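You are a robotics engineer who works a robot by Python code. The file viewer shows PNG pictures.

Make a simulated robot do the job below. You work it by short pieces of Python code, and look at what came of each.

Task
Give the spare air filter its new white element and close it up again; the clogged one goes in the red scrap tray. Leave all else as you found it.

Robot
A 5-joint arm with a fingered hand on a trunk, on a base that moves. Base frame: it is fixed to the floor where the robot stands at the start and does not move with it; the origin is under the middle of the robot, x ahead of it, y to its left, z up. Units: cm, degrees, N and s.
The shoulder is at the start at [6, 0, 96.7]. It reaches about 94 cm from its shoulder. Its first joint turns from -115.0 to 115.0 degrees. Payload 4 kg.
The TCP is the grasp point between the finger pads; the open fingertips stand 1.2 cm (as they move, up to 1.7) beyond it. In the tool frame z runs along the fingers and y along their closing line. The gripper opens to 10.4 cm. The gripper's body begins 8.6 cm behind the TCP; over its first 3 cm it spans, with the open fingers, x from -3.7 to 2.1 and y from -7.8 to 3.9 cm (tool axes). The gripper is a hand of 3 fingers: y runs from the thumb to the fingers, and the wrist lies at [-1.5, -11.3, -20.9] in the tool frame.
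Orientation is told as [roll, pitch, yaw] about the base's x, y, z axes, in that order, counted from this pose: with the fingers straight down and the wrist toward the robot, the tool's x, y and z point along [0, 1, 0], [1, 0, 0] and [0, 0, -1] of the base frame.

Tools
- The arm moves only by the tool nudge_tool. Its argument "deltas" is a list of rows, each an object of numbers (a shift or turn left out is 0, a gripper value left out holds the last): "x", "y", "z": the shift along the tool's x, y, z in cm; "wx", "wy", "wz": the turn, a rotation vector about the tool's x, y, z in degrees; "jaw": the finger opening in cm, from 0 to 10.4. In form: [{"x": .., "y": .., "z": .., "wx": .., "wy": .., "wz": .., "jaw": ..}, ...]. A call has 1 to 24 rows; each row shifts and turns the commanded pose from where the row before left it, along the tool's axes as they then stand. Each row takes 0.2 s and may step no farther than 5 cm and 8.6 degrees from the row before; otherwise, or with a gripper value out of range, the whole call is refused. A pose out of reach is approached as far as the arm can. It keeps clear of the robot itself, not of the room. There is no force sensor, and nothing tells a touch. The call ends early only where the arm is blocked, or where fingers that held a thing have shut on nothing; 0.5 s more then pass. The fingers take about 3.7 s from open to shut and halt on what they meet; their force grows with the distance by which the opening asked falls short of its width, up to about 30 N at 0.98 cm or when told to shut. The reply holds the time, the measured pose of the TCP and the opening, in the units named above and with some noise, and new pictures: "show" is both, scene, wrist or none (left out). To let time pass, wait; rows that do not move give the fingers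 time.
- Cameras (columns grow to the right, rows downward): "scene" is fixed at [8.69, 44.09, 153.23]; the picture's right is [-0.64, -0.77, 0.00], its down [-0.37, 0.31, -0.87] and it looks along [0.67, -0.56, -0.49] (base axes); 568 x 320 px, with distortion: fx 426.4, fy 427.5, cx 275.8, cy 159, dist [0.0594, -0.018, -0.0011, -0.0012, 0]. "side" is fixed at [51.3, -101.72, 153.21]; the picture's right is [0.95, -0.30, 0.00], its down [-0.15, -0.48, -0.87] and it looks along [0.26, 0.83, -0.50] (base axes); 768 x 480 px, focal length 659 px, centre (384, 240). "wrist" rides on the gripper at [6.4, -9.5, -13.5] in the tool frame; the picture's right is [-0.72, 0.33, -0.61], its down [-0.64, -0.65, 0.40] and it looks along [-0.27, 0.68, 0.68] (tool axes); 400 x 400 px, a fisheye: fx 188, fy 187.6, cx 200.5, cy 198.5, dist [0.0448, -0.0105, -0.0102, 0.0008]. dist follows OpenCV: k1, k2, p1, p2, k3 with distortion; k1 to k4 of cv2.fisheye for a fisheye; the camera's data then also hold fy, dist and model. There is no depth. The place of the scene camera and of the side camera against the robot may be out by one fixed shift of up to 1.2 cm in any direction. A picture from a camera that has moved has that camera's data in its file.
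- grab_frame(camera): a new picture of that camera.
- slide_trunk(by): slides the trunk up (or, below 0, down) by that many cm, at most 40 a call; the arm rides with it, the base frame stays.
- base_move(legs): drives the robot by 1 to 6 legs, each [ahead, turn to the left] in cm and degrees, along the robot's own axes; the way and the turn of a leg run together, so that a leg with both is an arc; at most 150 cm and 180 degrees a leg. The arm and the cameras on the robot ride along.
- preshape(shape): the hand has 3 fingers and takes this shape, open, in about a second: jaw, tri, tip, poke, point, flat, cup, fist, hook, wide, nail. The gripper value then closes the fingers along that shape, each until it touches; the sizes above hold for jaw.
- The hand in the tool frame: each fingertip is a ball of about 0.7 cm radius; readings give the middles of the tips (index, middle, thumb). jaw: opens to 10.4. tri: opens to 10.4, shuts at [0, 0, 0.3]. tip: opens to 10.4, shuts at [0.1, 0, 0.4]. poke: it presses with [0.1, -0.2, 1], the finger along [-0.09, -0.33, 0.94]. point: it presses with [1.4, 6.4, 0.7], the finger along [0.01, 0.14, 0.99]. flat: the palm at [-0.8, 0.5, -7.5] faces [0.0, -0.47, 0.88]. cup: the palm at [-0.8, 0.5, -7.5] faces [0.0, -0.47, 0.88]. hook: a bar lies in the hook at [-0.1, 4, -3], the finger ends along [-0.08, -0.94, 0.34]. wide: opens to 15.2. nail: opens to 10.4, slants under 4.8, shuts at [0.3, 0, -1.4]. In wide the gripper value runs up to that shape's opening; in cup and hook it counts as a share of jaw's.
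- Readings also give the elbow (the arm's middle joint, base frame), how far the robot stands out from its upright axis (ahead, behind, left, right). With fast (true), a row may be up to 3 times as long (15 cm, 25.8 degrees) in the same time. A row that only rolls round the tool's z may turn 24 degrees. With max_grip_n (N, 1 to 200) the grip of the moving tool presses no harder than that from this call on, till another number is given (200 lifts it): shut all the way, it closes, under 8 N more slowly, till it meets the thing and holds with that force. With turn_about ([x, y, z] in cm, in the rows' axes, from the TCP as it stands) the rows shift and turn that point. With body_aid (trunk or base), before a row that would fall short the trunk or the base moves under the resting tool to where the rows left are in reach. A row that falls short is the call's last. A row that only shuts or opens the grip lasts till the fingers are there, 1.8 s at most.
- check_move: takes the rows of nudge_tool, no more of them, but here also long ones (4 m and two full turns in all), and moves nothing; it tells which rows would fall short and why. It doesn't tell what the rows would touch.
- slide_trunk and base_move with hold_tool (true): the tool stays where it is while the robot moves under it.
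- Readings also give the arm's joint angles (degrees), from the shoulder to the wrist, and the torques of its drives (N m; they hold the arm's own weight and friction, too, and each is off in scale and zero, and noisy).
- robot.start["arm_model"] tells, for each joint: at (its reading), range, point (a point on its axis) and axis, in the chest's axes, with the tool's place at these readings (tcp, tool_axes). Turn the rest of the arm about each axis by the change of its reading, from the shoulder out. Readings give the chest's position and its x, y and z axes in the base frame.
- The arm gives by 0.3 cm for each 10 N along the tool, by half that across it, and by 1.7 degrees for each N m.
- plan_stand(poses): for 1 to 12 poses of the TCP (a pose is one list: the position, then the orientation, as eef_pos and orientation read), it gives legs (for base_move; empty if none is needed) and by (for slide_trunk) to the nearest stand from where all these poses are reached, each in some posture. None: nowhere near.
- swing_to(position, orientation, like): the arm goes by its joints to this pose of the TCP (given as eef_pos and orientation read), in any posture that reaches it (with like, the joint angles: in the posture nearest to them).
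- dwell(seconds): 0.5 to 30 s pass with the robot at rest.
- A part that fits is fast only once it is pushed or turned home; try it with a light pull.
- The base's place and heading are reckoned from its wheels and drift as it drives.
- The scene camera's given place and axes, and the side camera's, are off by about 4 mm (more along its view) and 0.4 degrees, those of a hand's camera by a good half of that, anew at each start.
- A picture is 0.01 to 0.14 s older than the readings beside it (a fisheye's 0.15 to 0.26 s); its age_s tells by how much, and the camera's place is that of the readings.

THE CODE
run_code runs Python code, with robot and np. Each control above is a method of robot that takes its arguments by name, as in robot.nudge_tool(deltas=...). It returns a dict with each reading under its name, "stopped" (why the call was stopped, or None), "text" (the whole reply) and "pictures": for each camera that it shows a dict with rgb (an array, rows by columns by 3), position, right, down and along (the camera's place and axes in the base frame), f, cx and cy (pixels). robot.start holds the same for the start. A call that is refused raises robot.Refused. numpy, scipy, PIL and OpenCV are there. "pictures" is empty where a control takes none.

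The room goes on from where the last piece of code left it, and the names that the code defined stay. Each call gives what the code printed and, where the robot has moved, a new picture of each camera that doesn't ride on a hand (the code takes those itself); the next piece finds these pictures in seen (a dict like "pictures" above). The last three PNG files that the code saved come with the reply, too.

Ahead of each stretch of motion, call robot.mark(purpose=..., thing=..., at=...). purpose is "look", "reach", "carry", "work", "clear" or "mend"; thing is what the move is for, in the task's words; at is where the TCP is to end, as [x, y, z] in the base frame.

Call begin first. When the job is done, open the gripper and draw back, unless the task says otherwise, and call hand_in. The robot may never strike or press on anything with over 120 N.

Request:
begin()

```text
The code runs in /workdir/runs/start0.
time_s: 0.0
eef_pos: [30.15, -57.49, 120.33]
orientation: [0.1, 0.0, -68.6]
opening: 10.35
shape: jaw
fingertips: [[0.63, 5.84, 0.38], [-1.14, 5.96, 0.38], [-0.02, -5.84, 0.1]]
joint angles: [68.7, 28.2, 0.0, 40.5, 0.0, 74.3, 0.1]
joint torques: [0.7, -14.1, -0.26, -7.78, -0.1, -0.7, -0.04]
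elbow: [12.93, -18.15, 124.66]
trunk travel left (down, up): [-48.0, 51.0]
robot x, y, heading: [-0.15, 0.22, 0.0]
stands out: [33.8, 28.6, 32.6, 65.3]
chest position: [-0.03, 0.01, 96.72]
chest axes: [[1.0, 0.0, 0.0], [0.0, 1.0, 0.0001], [0.0, -0.0001, 1.0]]
at 0 s; pictures: scene, side
```

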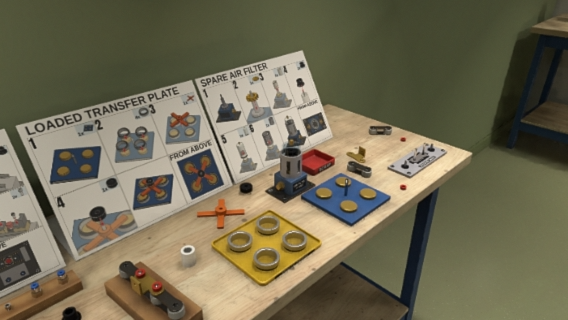

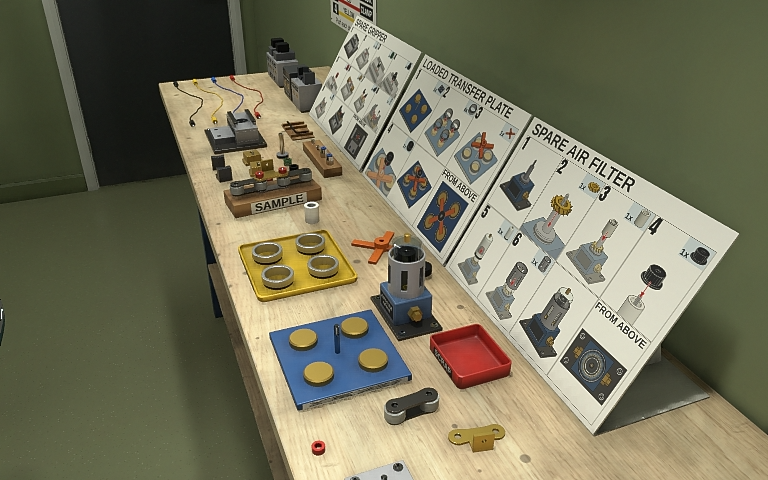

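```python
import cv2, pprint
from PIL import Image
s=robot.start
for k,v in s.items():
    if k not in('pictures','text'): print(k, v)
for k,p in s['pictures'].items():
    print(k,{a:b for a,b in p.items() if a!='rgb'},p['rgb'].shape)
def crop(rgb,x0,y0,x1,y1,sc,name):
    im=Image.fromarray(rgb[y0:y1,x0:x1]).resize(((x1-x0)*sc,(y1-y0)*sc),Image.LANCZOS); im.save(name)
side=s['pictures']['side']['rgb']; scene=s['pictures']['scene']['rgb']
crop(side,440,110,750,440,4,'a.png')
crop(side,340,210,520,400,6,'b.png')
crop(scene,180,40,380,230,6,'c.png')
```

```text
stopped None
time_s 0.0
eef_pos [30.15, -57.49, 120.33]
orientation [0.1, 0.0, -68.6]
opening 10.35
shape jaw
fingertips [[0.63, 5.84, 0.38], [-1.14, 5.96, 0.38], [-0.02, -5.84, 0.1]]
joint angles [68.7, 28.2, 0.0, 40.5, 0.0, 74.3, 0.1]
joint torques [0.7, -14.1, -0.26, -7.78, -0.1, -0.7, -0.04]
elbow [12.93, -18.15, 124.66]
trunk travel left (down, up) [-48.0, 51.0]
robot x, y, heading [-0.15, 0.22, 0.0]
stands out [33.8, 28.6, 32.6, 65.3]
chest position [-0.03, 0.01, 96.72]
chest axes [[1.0, 0.0, 0.0], [0.0, 1.0, 0.0001], [0.0, -0.0001, 1.0]]
arm_model {'at': [68.71, 28.18, 0.0, 40.47, 0.0, 74.33, 0.05], 'range': [[-112.0, 112.0], [-18.0, 155.0], [0.0, 0.0], [2.0, 147.0], [0.0, 0.0], [-115.0, 115.0], [-172.0, 172.0]], 'point': [[6.0, 0.01, -9.99], [6.0, 0.01, 0.01], [7.75, -4.47, 8.98], [13.01, -17.99, 28.16], [16.36, -26.57, 35.77], [24.51, -47.49, 44.56], [26.05, -51.42, 38.97]], 'axis': [[0.0, -0.0001, -1.0], [0.9317, 0.3631, 0.0], [0.0, 0.0, 0.0], [0.9317, 0.3631, 0.0], [0.0, 0.0, 0.0], [0.9317, 0.3631, 0.0], [0.2187, -0.5611, -0.7984]], 'slides': [False, False, False, False, False, False, False], 'tcp': [30.05, -57.53, 23.64], 'tool_axes': [[0.932, 0.3625, 0.0005], [0.3625, -0.932, 0.0005], [0.0007, -0.0002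, -1.0]]}
scene {'position': array([  8.69,  44.09, 153.23]), 'right': array([-0.6421, -0.7666,  0.    ]), 'down': array([-0.3719,  0.3115, -0.8745]), 'along': array([ 0.6704, -0.5615, -0.4851]), 'f': 426.4, 'cx': 275.8, 'cy': 159.0, 'fy': 427.5, 'dist': array([ 0.0594, -0.018 , -0.0011, -0.0012,  0.    ]), 'model': 'radial', 'age_s': 0.079} (320, 568, 3)
wrist {'position': array([ 32.51, -46.55, 133.67]), 'right': array([-0.5525, -0.5632,  0.6144]), 'down': array([-0.8335,  0.3764, -0.4045]), 'along': array([-0.0034, -0.7356, -0.6774]), 'f': 188.0, 'cx': 200.5, 'cy': 198.5, 'fy': 187.6, 'dist': array([ 0.0448, -0.0105, -0.0102,  0.0008]), 'model': 'fisheye', 'age_s': 0.23} (400, 400, 3)
side {'position': array([  51.3 , -101.72,  153.21]), 'right': array([ 0.9541, -0.2995,  0.    ]), 'down': array([-0.1492, -0.4752, -0.8672]), 'along': array([ 0.2597,  0.8273, -0.498 ]), 'f': 659.4, 'cx': 384.0, 'cy': 240.0, 'age_s': 0.103} (480, 768, 3)
at 0 s; pictures: a.png, b.png, c.png
```

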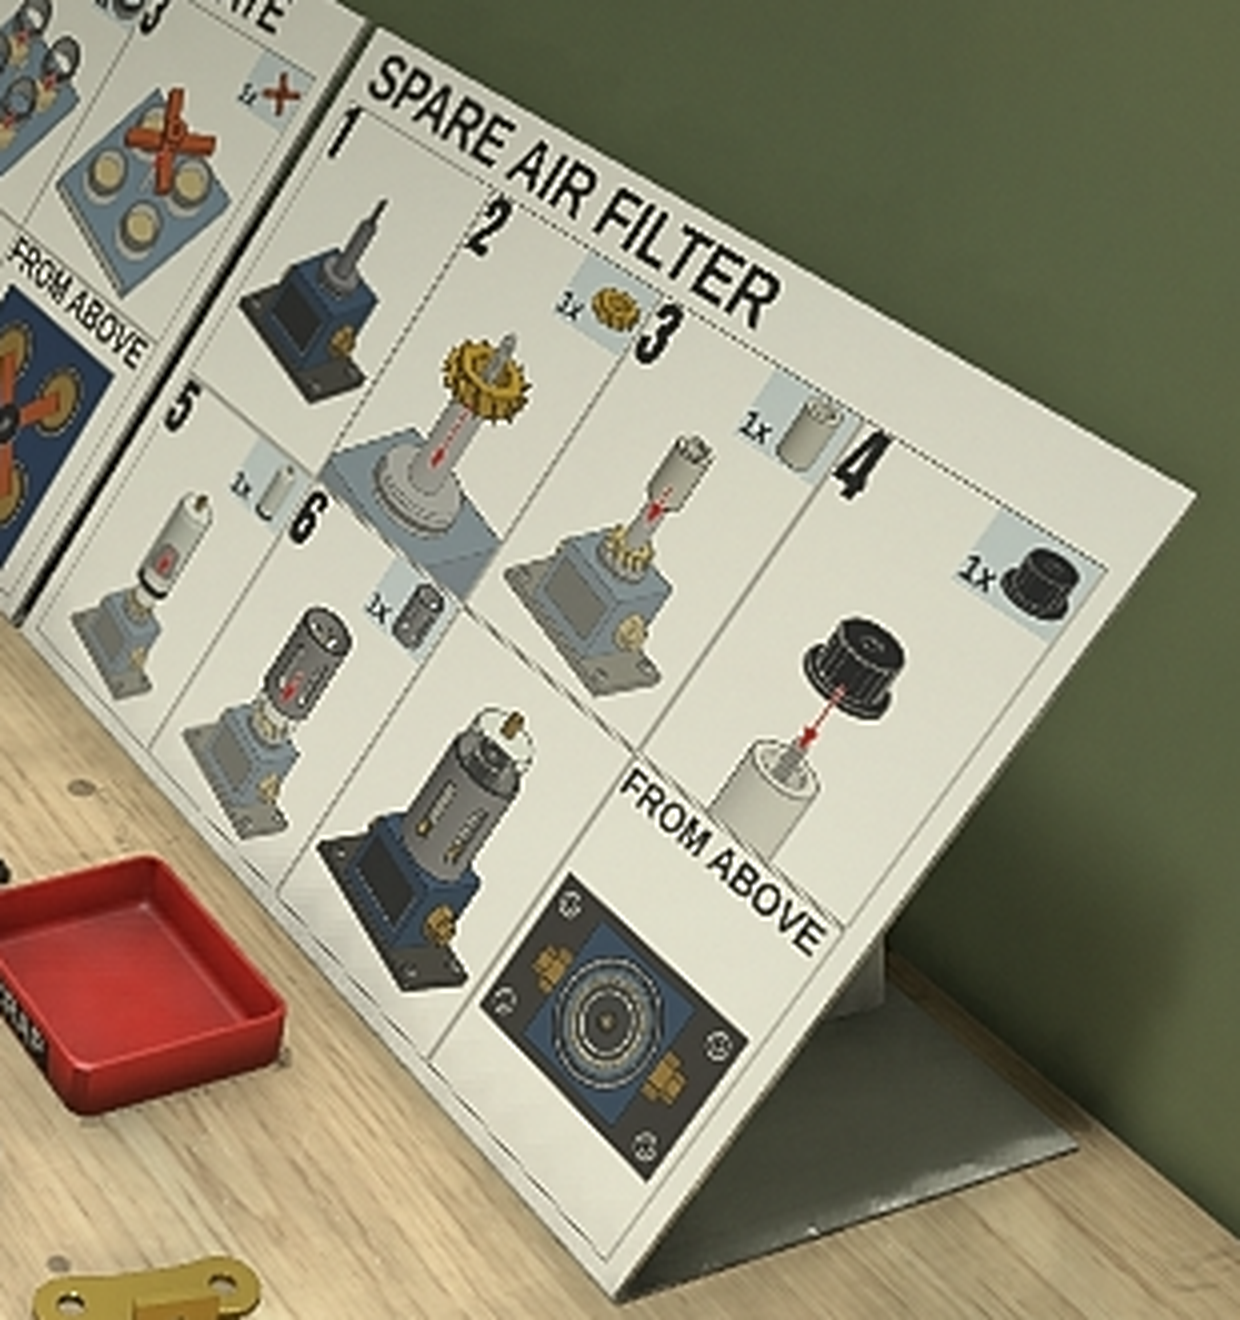

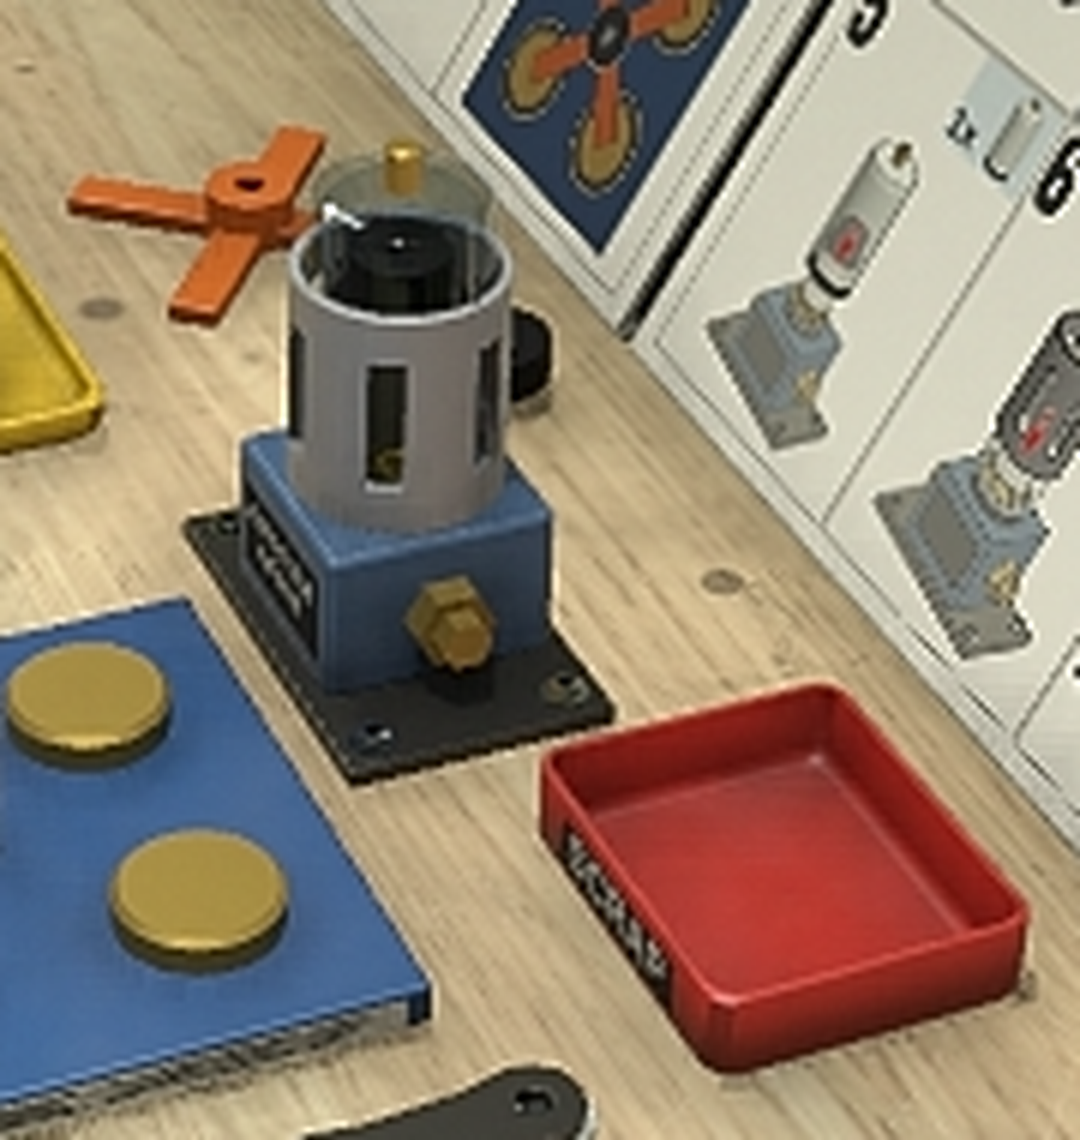

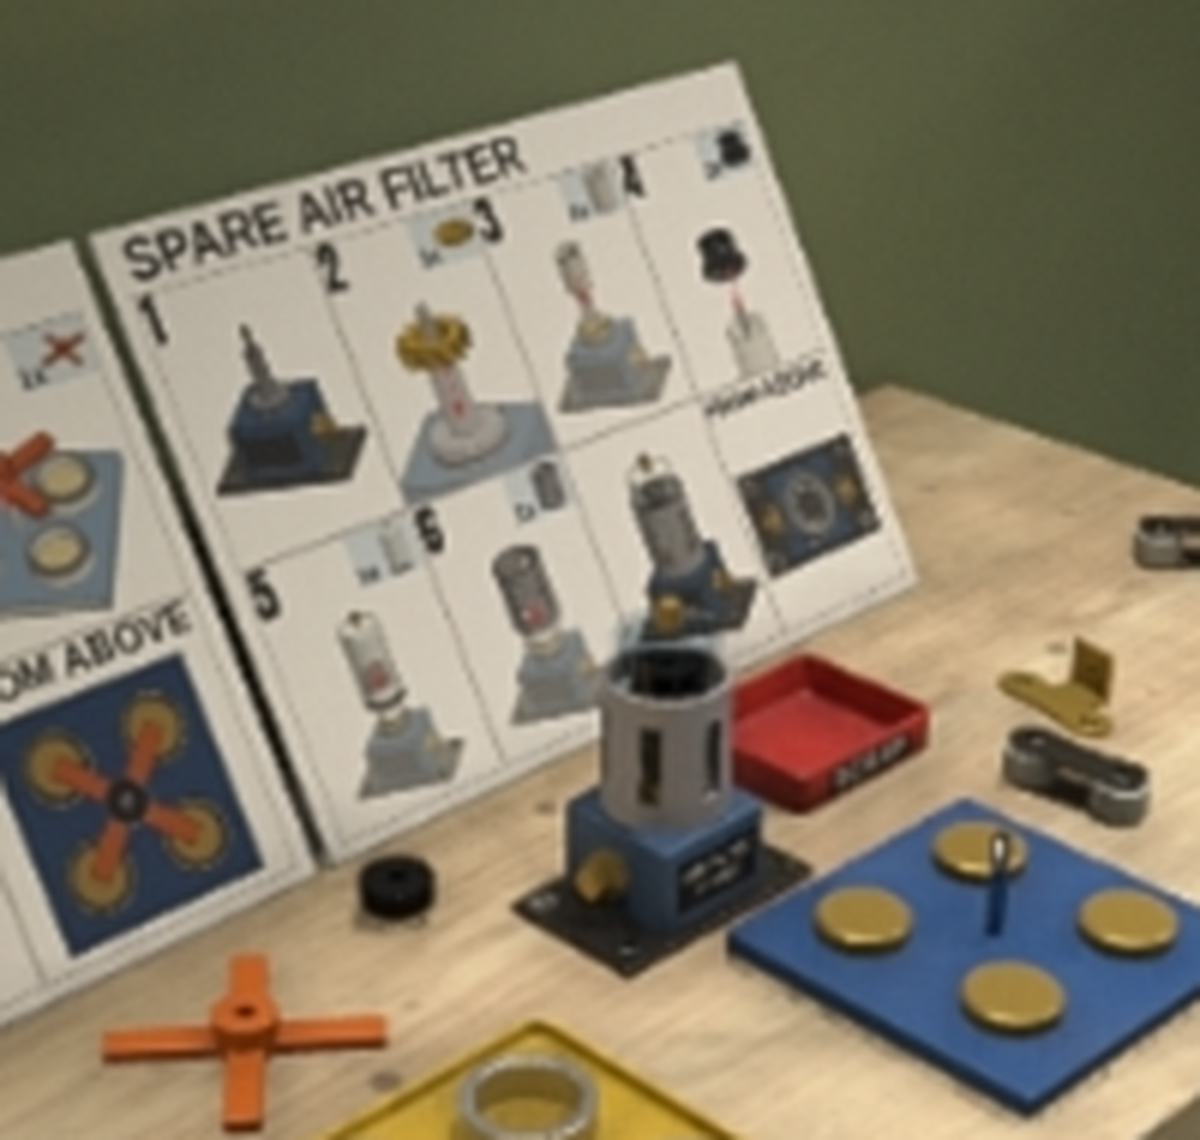

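```python
def avg(cam,n=12):
    ims=[]
    for i in range(n):
        r=robot.grab_frame(camera=cam); p=r['pictures'][cam]; ims.append(p['rgb'].astype(np.float32))
    p=dict(p); p['rgb']=np.clip(np.mean(ims,0)+.5,0,255).astype(np.uint8); p['sd']=np.std(ims,0).mean()
    return p
S=avg('side',16); C=avg('scene',16); print(S['sd'],C['sd'])
S0,C0=S,C
r=robot.grab_frame(camera='side'); print(r['text'])
side=S['rgb']
src=np.float32([[534,117],[739,233],[594.5,435.5],[445,268]])
W,H=1500,1100
M=cv2.getPerspectiveTransform(src,np.float32([[0,0],[W,0],[W,H],[0,H]]))
Image.fromarray(cv2.warpPerspective(side,M,(W,H),flags=cv2.INTER_LANCZOS4)).save('a.png')
crop(side,365,220,455,345,10,'b.png')
crop(robot.start['pictures']['wrist']['rgb'],0,0,400,400,2,'c.png')
```

```text
0.74266493 0.7289387
taken
at 0 s; pictures: a.png, b.png, c.png
```

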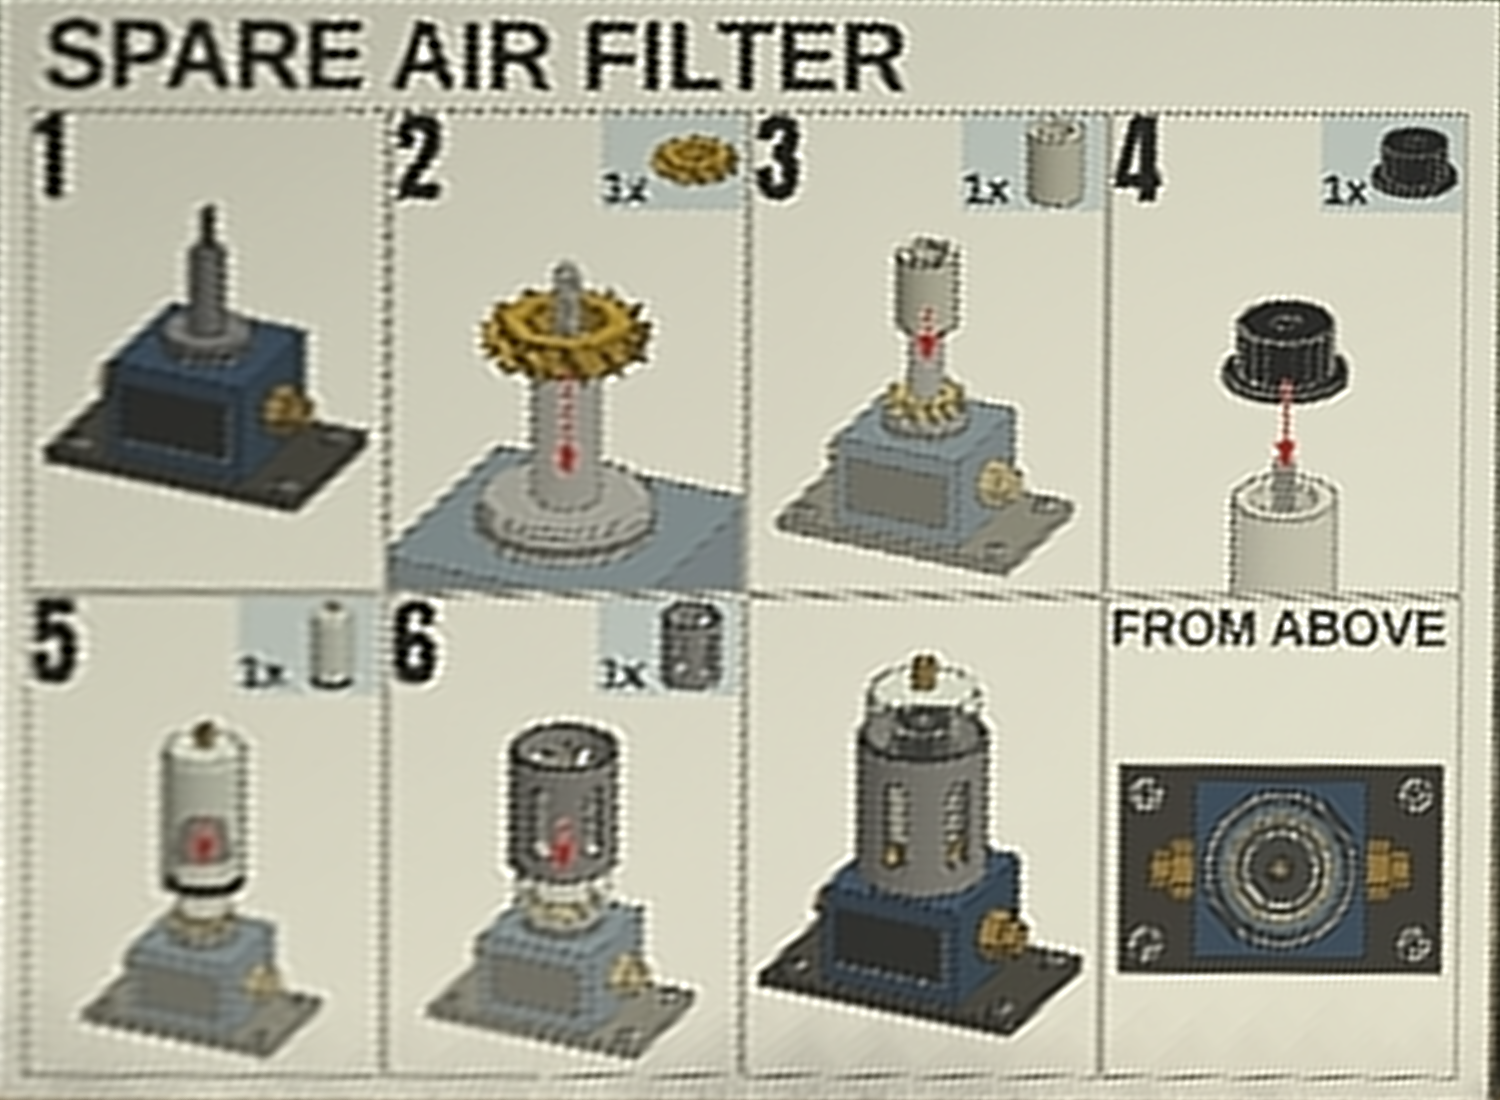

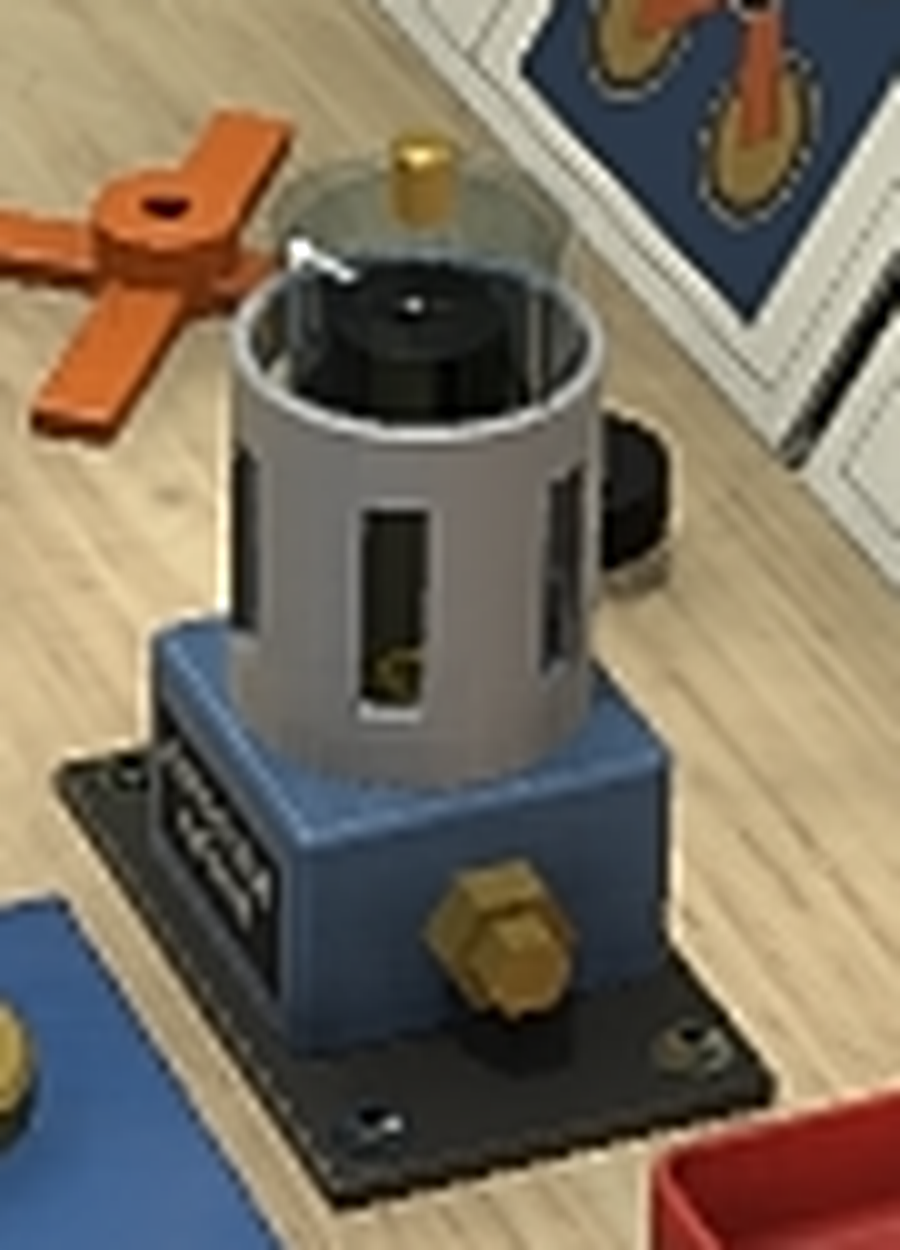

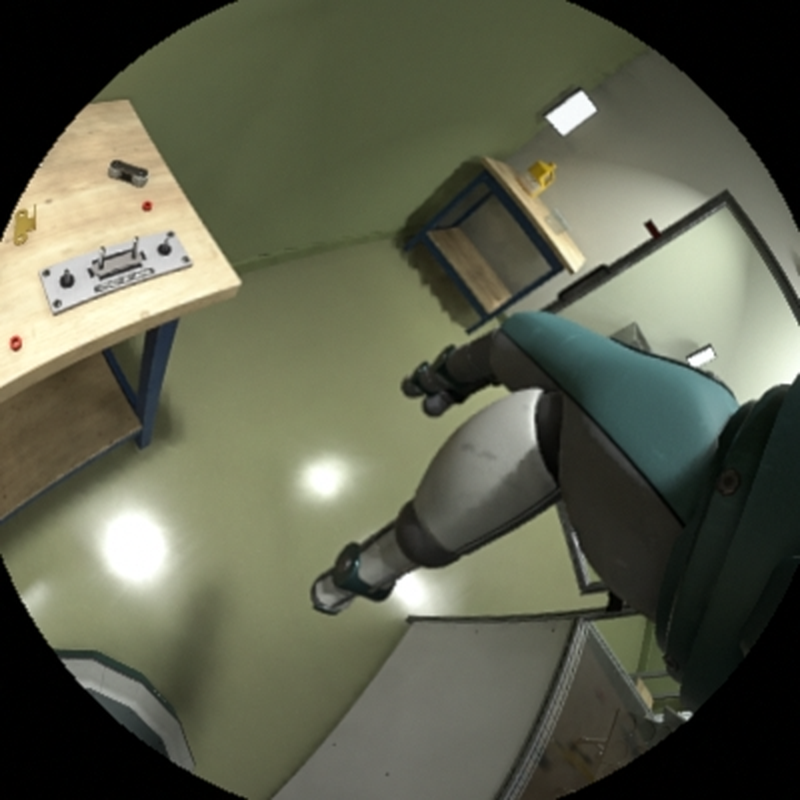

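```python
from scipy.spatial.transform import Rotation as Rot
from scipy.optimize import least_squares
from PIL import ImageDraw
def camR(p):
    R=np.array([p['right'],p['down'],p['along']],float)
    u,_,vt=np.linalg.svd(R); return u@vt
def proj(p,X):
    X=np.atleast_2d(np.array(X,float)); Q=(X-p['position'])@camR(p).T
    fx=p['f']; fy=p.get('fy',fx); m=p.get('model')
    if m=='fisheye':
        r=np.hypot(Q[:,0],Q[:,1]); th=np.arctan2(r,Q[:,2]); k=p['dist']
        td=th*(1+k[0]*th**2+k[1]*th**4+k[2]*th**6+k[3]*th**8); x=Q[:,0]/r*td; y=Q[:,1]/r*td
    else:
        x=Q[:,0]/Q[:,2]; y=Q[:,1]/Q[:,2]
        if m=='radial':
            k1,k2,p1,p2,k3=p['dist']; r2=x*x+y*y; d=1+k1*r2+k2*r2**2+k3*r2**3
            x,y=x*d+2*p1*x*y+p2*(r2+2*x*x), y*d+p1*(r2+2*y*y)+2*p2*x*y
    return np.c_[fx*x+p['cx'],fy*y+p['cy']]
def ray(p,uv):
    fx=p['f']; fy=p.get('fy',fx); m=p.get('model'); K=np.array([[fx,0,p['cx']],[0,fy,p['cy']],[0,0,1]])
    if m=='fisheye':
        x=(uv[0]-p['cx'])/fx; y=(uv[1]-p['cy'])/fy; td=np.hypot(x,y); th=td; k=p['dist']
        for i in range(30): th=td/(1+k[0]*th**2+k[1]*th**4+k[2]*th**6+k[3]*th**8)
        d=np.array([x/td*np.sin(th),y/td*np.sin(th),np.cos(th)])
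    elif m=='radial':
        q=cv2.undistortPoints(np.array([[uv]],float),K,np.array(p['dist']))[0,0]; d=np.array([q[0],q[1],1])
    else: d=np.array([(uv[0]-p['cx'])/fx,(uv[1]-p['cy'])/fy,1])
    d=camR(p).T@d; return d/np.linalg.norm(d)
def tri(*obs):
    A=np.zeros((3,3));b=np.zeros(3);L=[]
    for p,uv in obs:
        d=ray(p,uv); M=np.eye(3)-np.outer(d,d); A+=M; b+=M@p['position']; L.append((M,p['position']))
    X=np.linalg.solve(A,b); return X.round(2),[round(float(np.linalg.norm(M@(X-o))),2) for M,o in L]
def onz(p,uv,z):
    d=ray(p,uv); return p['position']+d*(z-p['position'][2])/d[2]
def gcrop(p,x0,y0,x1,y1,sc,name=None,curves=(),pts=(),gamma=1,step=10):
    rgb=p['rgb'] if isinstance(p,dict) else p
    a=(255*(rgb[y0:y1,x0:x1]/255.)**gamma).astype(np.uint8)
    im=Image.fromarray(a).resize(((x1-x0)*sc,(y1-y0)*sc),Image.BICUBIC); d=ImageDraw.Draw(im)
    f=lambda u,v:((u-x0+.5)*sc,(v-y0+.5)*sc)
    for u in range((x0//step+1)*step,x1,step): d.line([f(u,y0-.5),(f(u,0)[0],8)],fill='cyan'); d.text((f(u,0)[0]+2,8),str(u),fill='cyan')
    for v in range((y0//step+1)*step,y1,step): d.line([f(x0-.5,v),(8,f(0,v)[1])],fill='cyan'); d.text((10,f(0,v)[1]-5),str(v),fill='cyan')
    for c in curves:
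        for u,v in proj(p,c): 
            x,y=f(u,v); d.ellipse([x-1,y-1,x+1,y+1],fill='lime')
    for c in pts:
        u,v=proj(p,c)[0]; x,y=f(u,v); d.line([x-5,y,x+5,y],fill='magenta'); d.line([x,y-5,x,y+5],fill='magenta')
    if name: im.save(name)
    return im
def circ(x,y,z,r,n=48):
    t=np.linspace(0,2*np.pi,n,endpoint=False); return np.c_[x+r*np.cos(t),y+r*np.sin(t),np.full(n,z)]
gcrop(S,230,190,520,420,5,'a.png'); gcrop(C,170,130,400,295,6,'b.png')
```

```text
at 0 s; pictures: a.png, b.png
```

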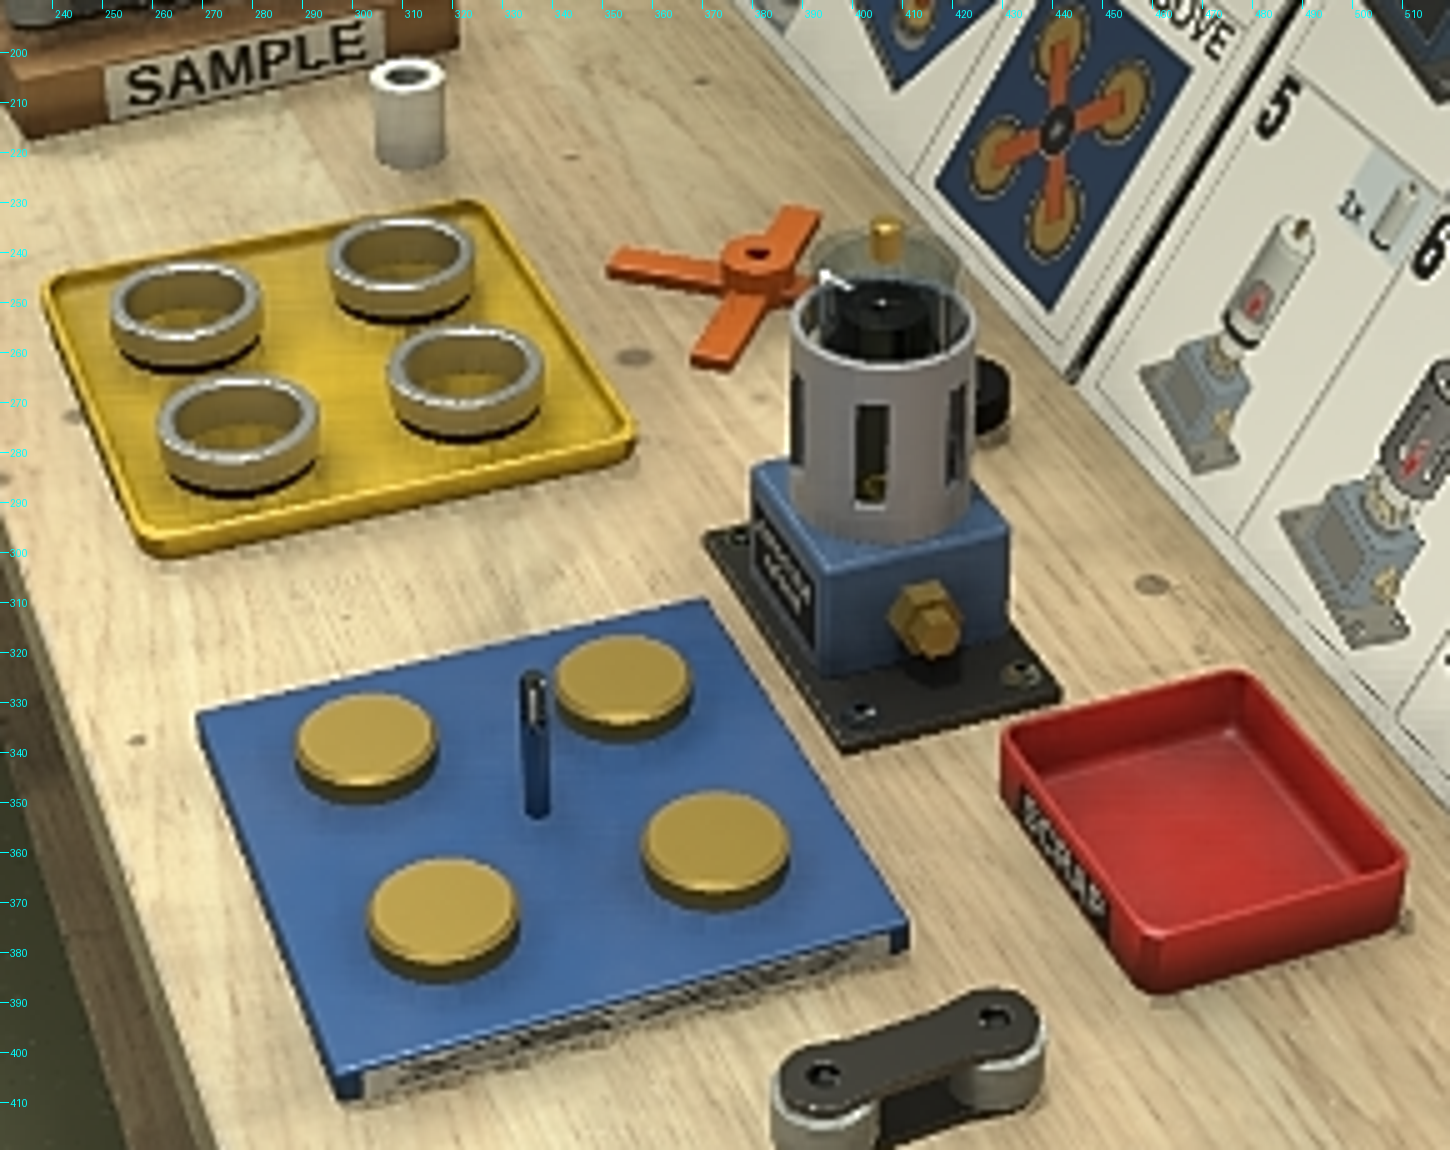

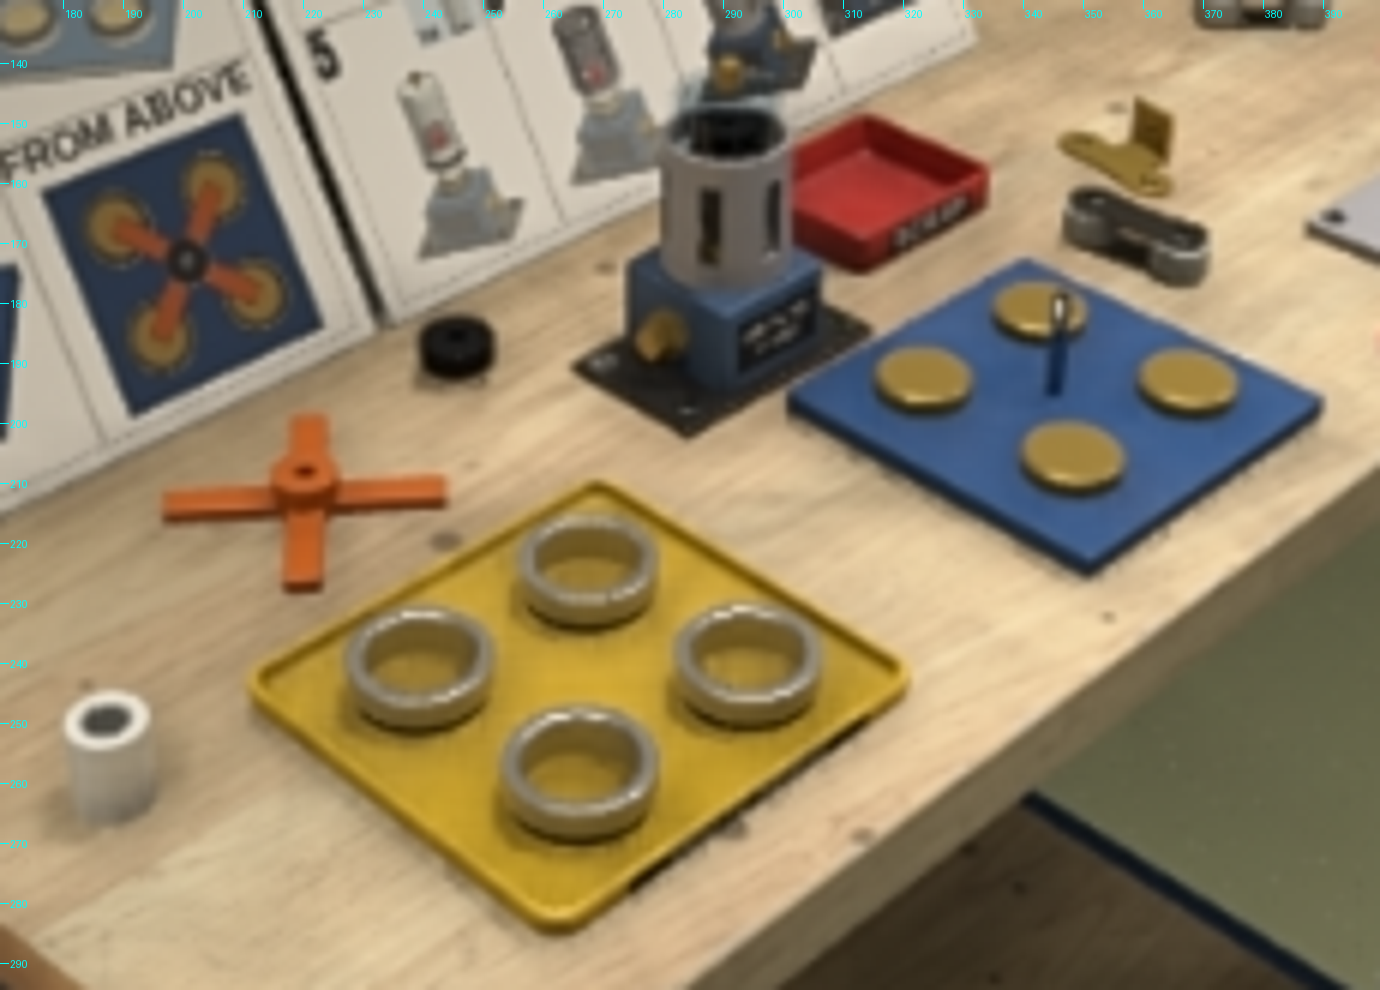

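```python
fs=lambda x,y:(x/5+230-.5,y/5+190-.5); fc=lambda x,y:(x/6+170-.5,y/6+130-.5)
LM={'elem_top':((407,76),(106,719)),'cross':((759,254),(304,471)),'knot1':((634,357),(446,541)),'knot2':((1152,584),(605,266)),
'knot3':((137,740),(1108,616)),'pl1':((197,715),(1089,562)),'pl2':((706,598),(787,397)),'pl3':((909,920),(1025,258)),'pl4':((339,1075),(1324,399)),
'd1':((366,738),(1073,452)),'d2':((623,679),(924,376)),'d3':((716,842),(1040,307)),'d4':((443,910),(1188,379)),'pin':((533,677),(1061,297)),
'r1':((186,303),(580,760)),'r2':((401,256),(419,656)),'r3':((466,367),(588,559)),'r4':((238,420),(748,653)),
'guardtop':((883,322),(726,133)),'nub':((887,224),(730,62)),'bp1':((704,538),(688,430)),'bp2':((848,744),(872,325)),'tr1':((1240,671),(868,115)),'tr2':((1140,933),(988,176)),'knot4':((700,80),(0,0))}
del LM['knot4']
LMuv={k:(fs(*a),fc(*b)) for k,(a,b) in LM.items()}
for k,(a,b) in LMuv.items(): print(k,*tri((S,a),(C,b)))
```

```text
elem_top [72.57 14.3  94.15] [0.1, 0.1]
cross [82.68 -0.28 92.25] [0.1, 0.1]
knot1 [77.04 -3.22 90.55] [0.12, 0.12]
knot2 [ 89.48 -21.68  90.48] [0.16, 0.16]
knot3 [ 56.84 -20.02  90.52] [0.17, 0.17]
pl1 [ 58.63 -20.82  91.65] [0.17, 0.17]
pl2 [ 74.84 -19.7   91.57] [0.01, 0.01]
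pl3 [ 75.96 -36.    91.69] [0.09, 0.09]
pl4 [ 59.8  -37.13  91.63] [0.14, 0.14]
d1 [ 63.06 -24.75  92.68] [0.15, 0.15]
d2 [ 71.   -24.18  92.6 ] [0.12, 0.12]
d3 [ 71.58 -32.17  92.57] [0.16, 0.16]
d4 [ 63.61 -32.69  92.57] [0.16, 0.16]
pin [ 67.36 -28.38  96.58] [0.17, 0.17]
r1 [61.83  2.05 92.55] [0.14, 0.14]
r2 [69.92  3.09 92.54] [0.14, 0.14]
r3 [70.45 -5.24 92.53] [0.11, 0.11]
r4 [62.34 -6.23 92.53] [0.14, 0.14]
guardtop [ 80.27 -20.91 101.65] [0.15, 0.15]
nub [ 80.27 -21.   105.06] [0.09, 0.09]
bp1 [ 76.16 -15.38  90.91] [0.19, 0.19]
bp2 [ 77.15 -27.22  90.96] [0.11, 0.11]
tr1 [ 85.82 -34.54  96.35] [0.57, 0.57]
tr2 [ 81.46 -39.27  92.55] [0.11, 0.11]
at 0 s; pictures: none, as the robot has not moved
```

```python
g=onz(S,fs(883,322),101.65); print(g)
gx,gy=g[:2]
gcrop(S,375,225,440,310,14,'a.png',curves=[circ(gx,gy,101.65,2.83),circ(gx,gy,95.0,2.83),circ(gx,gy,104.0,2.25),circ(gx,gy,102.2,1.3,24)],gamma=.7,step=5)
gcrop(S,375,225,440,310,14,'b.png',gamma=.55,step=5)
e=onz(S,fs(407,76),94.15); print(e)
gcrop(S,295,195,330,230,20,'c.png',curves=[circ(e[0],e[1],94.15,1.45),circ(e[0],e[1],90.55,1.45),circ(e[0],e[1],94.15,.85,24)],step=5)
print('tray',[onz(S,fs(*q),92.55).round(1) for q in [(1000,730),(1243,665),(1412,862),(1140,940)]])
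print('ytray',[onz(S,fs(*q),91.2).round(1) for q in [(38,280),(478,197),(642,435),(150,550)]])
print('knob2',onz(C,fc(457,335),92.2).round(1))
print('cross',[onz(S,fs(*q),91.).round(1) for q in [(612,258),(803,208),(710,362)]], onz(C,fc(445,485),91).round(1))
print('board',[onz(S,q,90.5).round(1) for q in [(445,268),(594.5,435.5)]], tri((S,(534,117)),(C,(195,78.5))), tri((S,(739,233)),(C,(302.5,50))))
print('edge',[onz(S,q,90.5).round(1) for q in [(159,83),(294,479)]])
print('base',[onz(S,fs(*q),90.95).round(1) for q in [(704,538),(848,744),(1060,690)]])
```

```text
[ 80.11448087 -21.10273292 101.65      ]
[72.47647207 14.14551151 94.15      ]
tray [array([ 80.9, -29.9,  92.6]), array([ 89. , -29.2,  92.6]), array([ 89.7, -38.9,  92.6]), array([ 81.2, -39.6,  92.6])]
ytray [array([56.9,  7.5, 91.2]), array([74. ,  8.9, 91.2]), array([75.6, -9.4, 91.2]), array([ 58.4, -11.2,  91.2])]
knob2 [ 87.1 -11.2  92.2]
cross [array([77.8,  3. , 91. ]), array([85.9,  4.6, 91. ]), array([79.2, -5.2, 91. ])] [79.8 -5.1 91. ]
board [array([ 91.4, -10.3,  90.5]), array([ 94.5, -52.7,  90.5])] (array([106.09,  -9.71, 116.8 ]), [0.08, 0.08]) (array([109.3 , -51.5 , 116.66]), [0.03, 0.03])
edge [array([ 44.8, 122.5,  90.5]), array([ 57.1, -48. ,  90.5])]
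base [array([ 76. , -15.6,  91. ]), array([ 77. , -27.3,  91. ]), array([ 84.1, -26.8,  91. ])]
at 0 s; pictures: a.png, b.png, c.png
```

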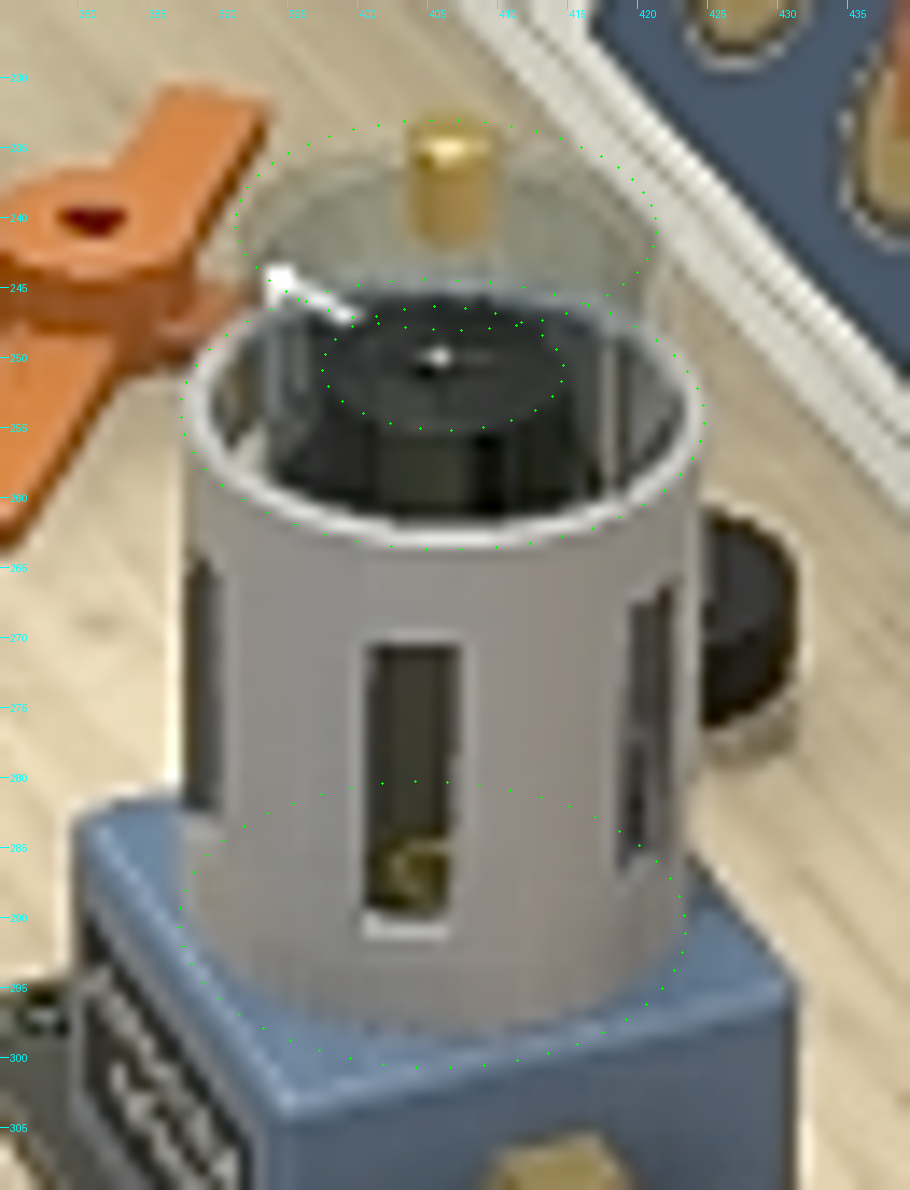

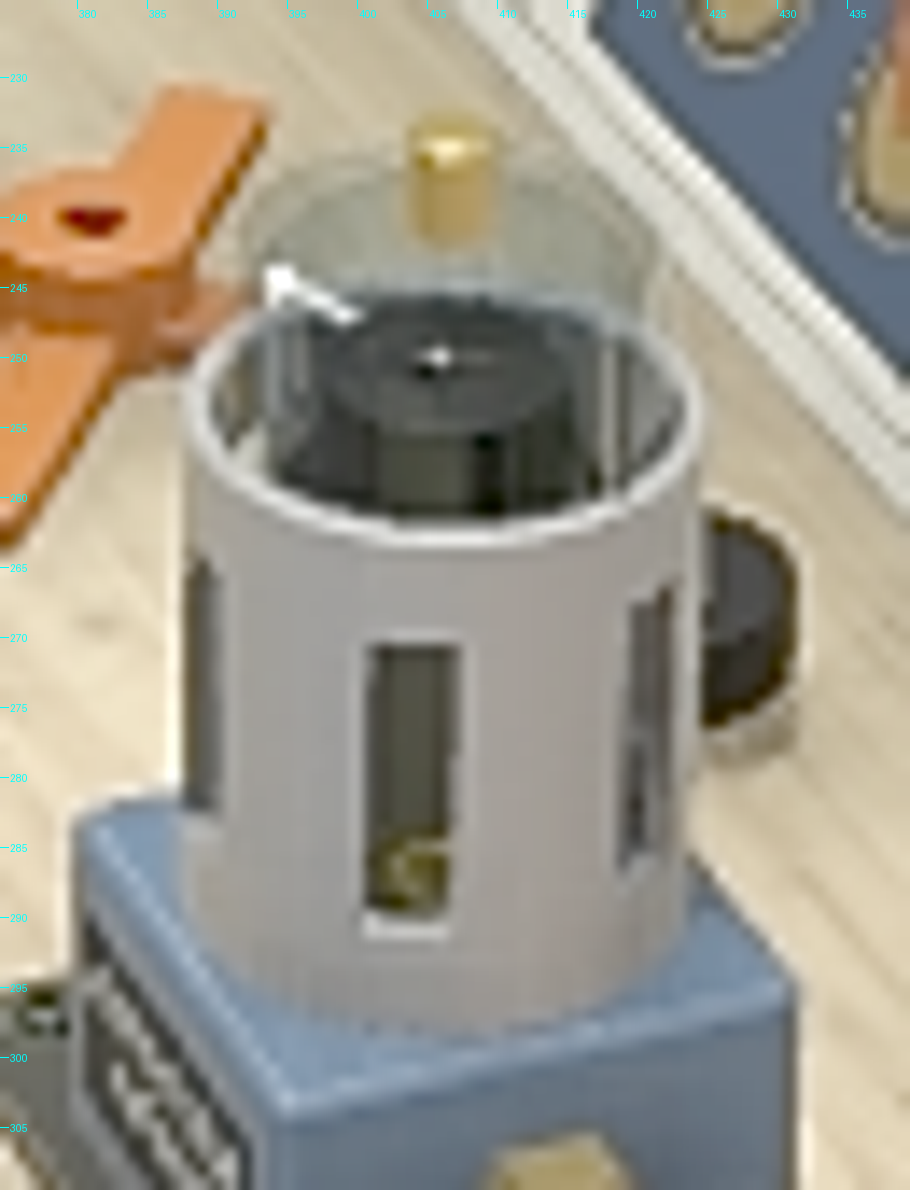

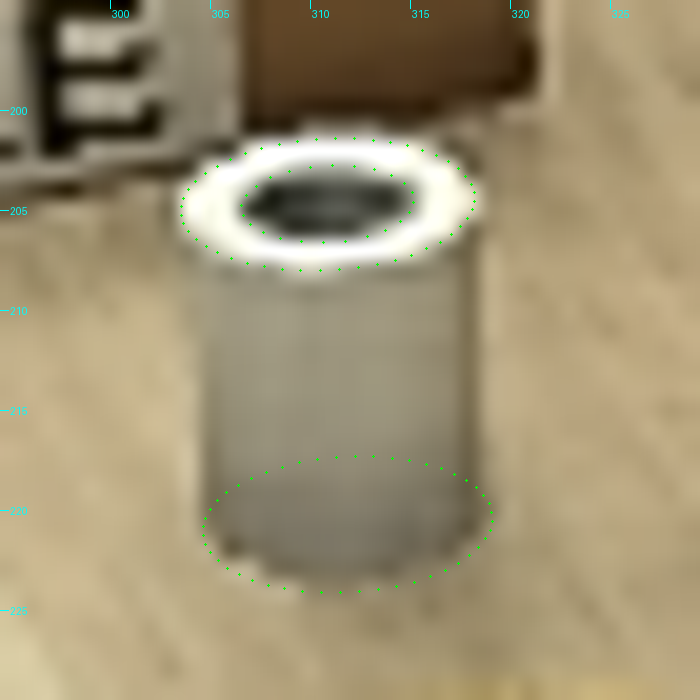

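```python
R0=np.array([[0,1,0],[1,0,0],[0,0,-1.]]).T
def Rof(o): return Rot.from_euler('xyz',o,degrees=True).as_matrix()@R0
def yaw_for(P,sh):
    d=np.array(P[:2])-sh; r=np.hypot(*d); return np.degrees(np.arctan2(d[1],d[0])-np.arcsin(1.5/r))
AM=robot.start['arm_model']
def fk(q):
    T=np.eye(4)
    for i in range(7):
        a=np.array(AM['axis'][i]); 
        if np.linalg.norm(a)==0: continue
        R=Rot.from_rotvec(a/np.linalg.norm(a)*np.radians(q[i]-AM['at'][i])).as_matrix(); p=np.array(AM['point'][i])
        Ti=np.eye(4); Ti[:3,:3]=R; Ti[:3,3]=p-R@p; T=T@Ti
    return T[:3,:3]@np.array(AM['tcp'])+T[:3,3], T[:3,:3]@np.array(AM['tool_axes']).T
def ik(P,chest):
    def f(v):
        p,R=fk([v[0],v[1],0,v[2],0,v[3],v[4]]); return np.r_[p+chest-P,20*(R[:,2]-[0,0,-1])]
    r=least_squares(f,[10,40,60,40,0],bounds=([-112,-18,2,-115,-172],[112,155,147,115,172])); return r.x.round(1),round(r.cost,3)
T=[[80.2,-21,99],[80.2,-21,115],[60,-15.5,95],[70,-15,97],[80,-10,92],[72.5,14.2,93],[85,-34.5,94],[85,-34.5,106]]
for ch in ([0,0,96.7],[12,0,96.7],[12,0,108.7]):
    print(ch)
    for P in T: print('  ',P,*ik(np.array(P),np.array(ch)))
r=robot.plan_stand(poses=[P+[0,0,float(yaw_for(P,np.array([18,0])))] for P in T]); print(r['text'])
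```

```text
[0, 0, 96.7]
   [80.2, -21, 99] [16.9 61.6 17.6 63.8  0. ] 0.0
   [80.2, -21, 115] [17.  53.  12.3 68.2  1.5] 9.395
   [60, -15.5, 95] [ 17.6  13.5 103.7  25.8   0. ] 0.0
   [70, -15, 97] [14.5 28.3 78.9 35.8  0. ] 0.0
   [80, -10, 92] [ 8.9 48.3 53.5 41.2  0. ] 0.0
   [72.5, 14.2, 93] [-10.8  34.   76.4  32.6   0. ] 0.0
   [85, -34.5, 94] [24.7 71.2 12.3 49.5  1.5] 11.579
   [85, -34.5, 106] [24.7 62.9 12.3 52.6  2.1] 25.48
[12, 0, 96.7]
   [80.2, -21, 99] [20.  27.5 76.8 38.7  0. ] 0.0
   [80.2, -21, 115] [20.  31.1 45.1 66.8  0. ] 0.0
   [60, -15.5, 95] [ 22.2  -4.6 125.4  22.3   0. ] 0.0
   [70, -15, 97] [ 17.7   9.1 106.1  27.8   0. ] 0.0
   [80, -10, 92] [10.6 25.8 91.2 26.1  0. ] 0.0
   [72.5, 14.2, 93] [-13.1  15.  105.2  22.8   0. ] 0.0
   [85, -34.5, 94] [28.4 49.8 47.5 45.7 -0. ] 0.0
   [85, -34.5, 106] [28.4 58.5 12.3 70.9  0.2] 0.194
[12, 0, 108.7]
   [80.2, -21, 99] [20.  33.6 87.2 22.2  0. ] 0.0
   [80.2, -21, 115] [20.  26.8 71.4 44.8  0. ] 0.0
   [60, -15.5, 95] [ 22.2   8.6 133.8   0.7   0. ] 0.0
   [70, -15, 97] [ 17.7  18.8 114.8   9.5   0. ] 0.0
   [80, -10, 92] [10.6 35.6 97.  10.5  0. ] 0.0
   [72.5, 14.2, 93] [-13.1  26.  111.5   5.4   0. ] 0.0
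   [85, -34.5, 94] [28.4 54.7 58.1 30.1 -0. ] 0.0
   [85, -34.5, 106] [28.4 49.8 47.5 45.7 -0. ] 0.0
legs: None
by: None
at 0 s; pictures: scene, side
```

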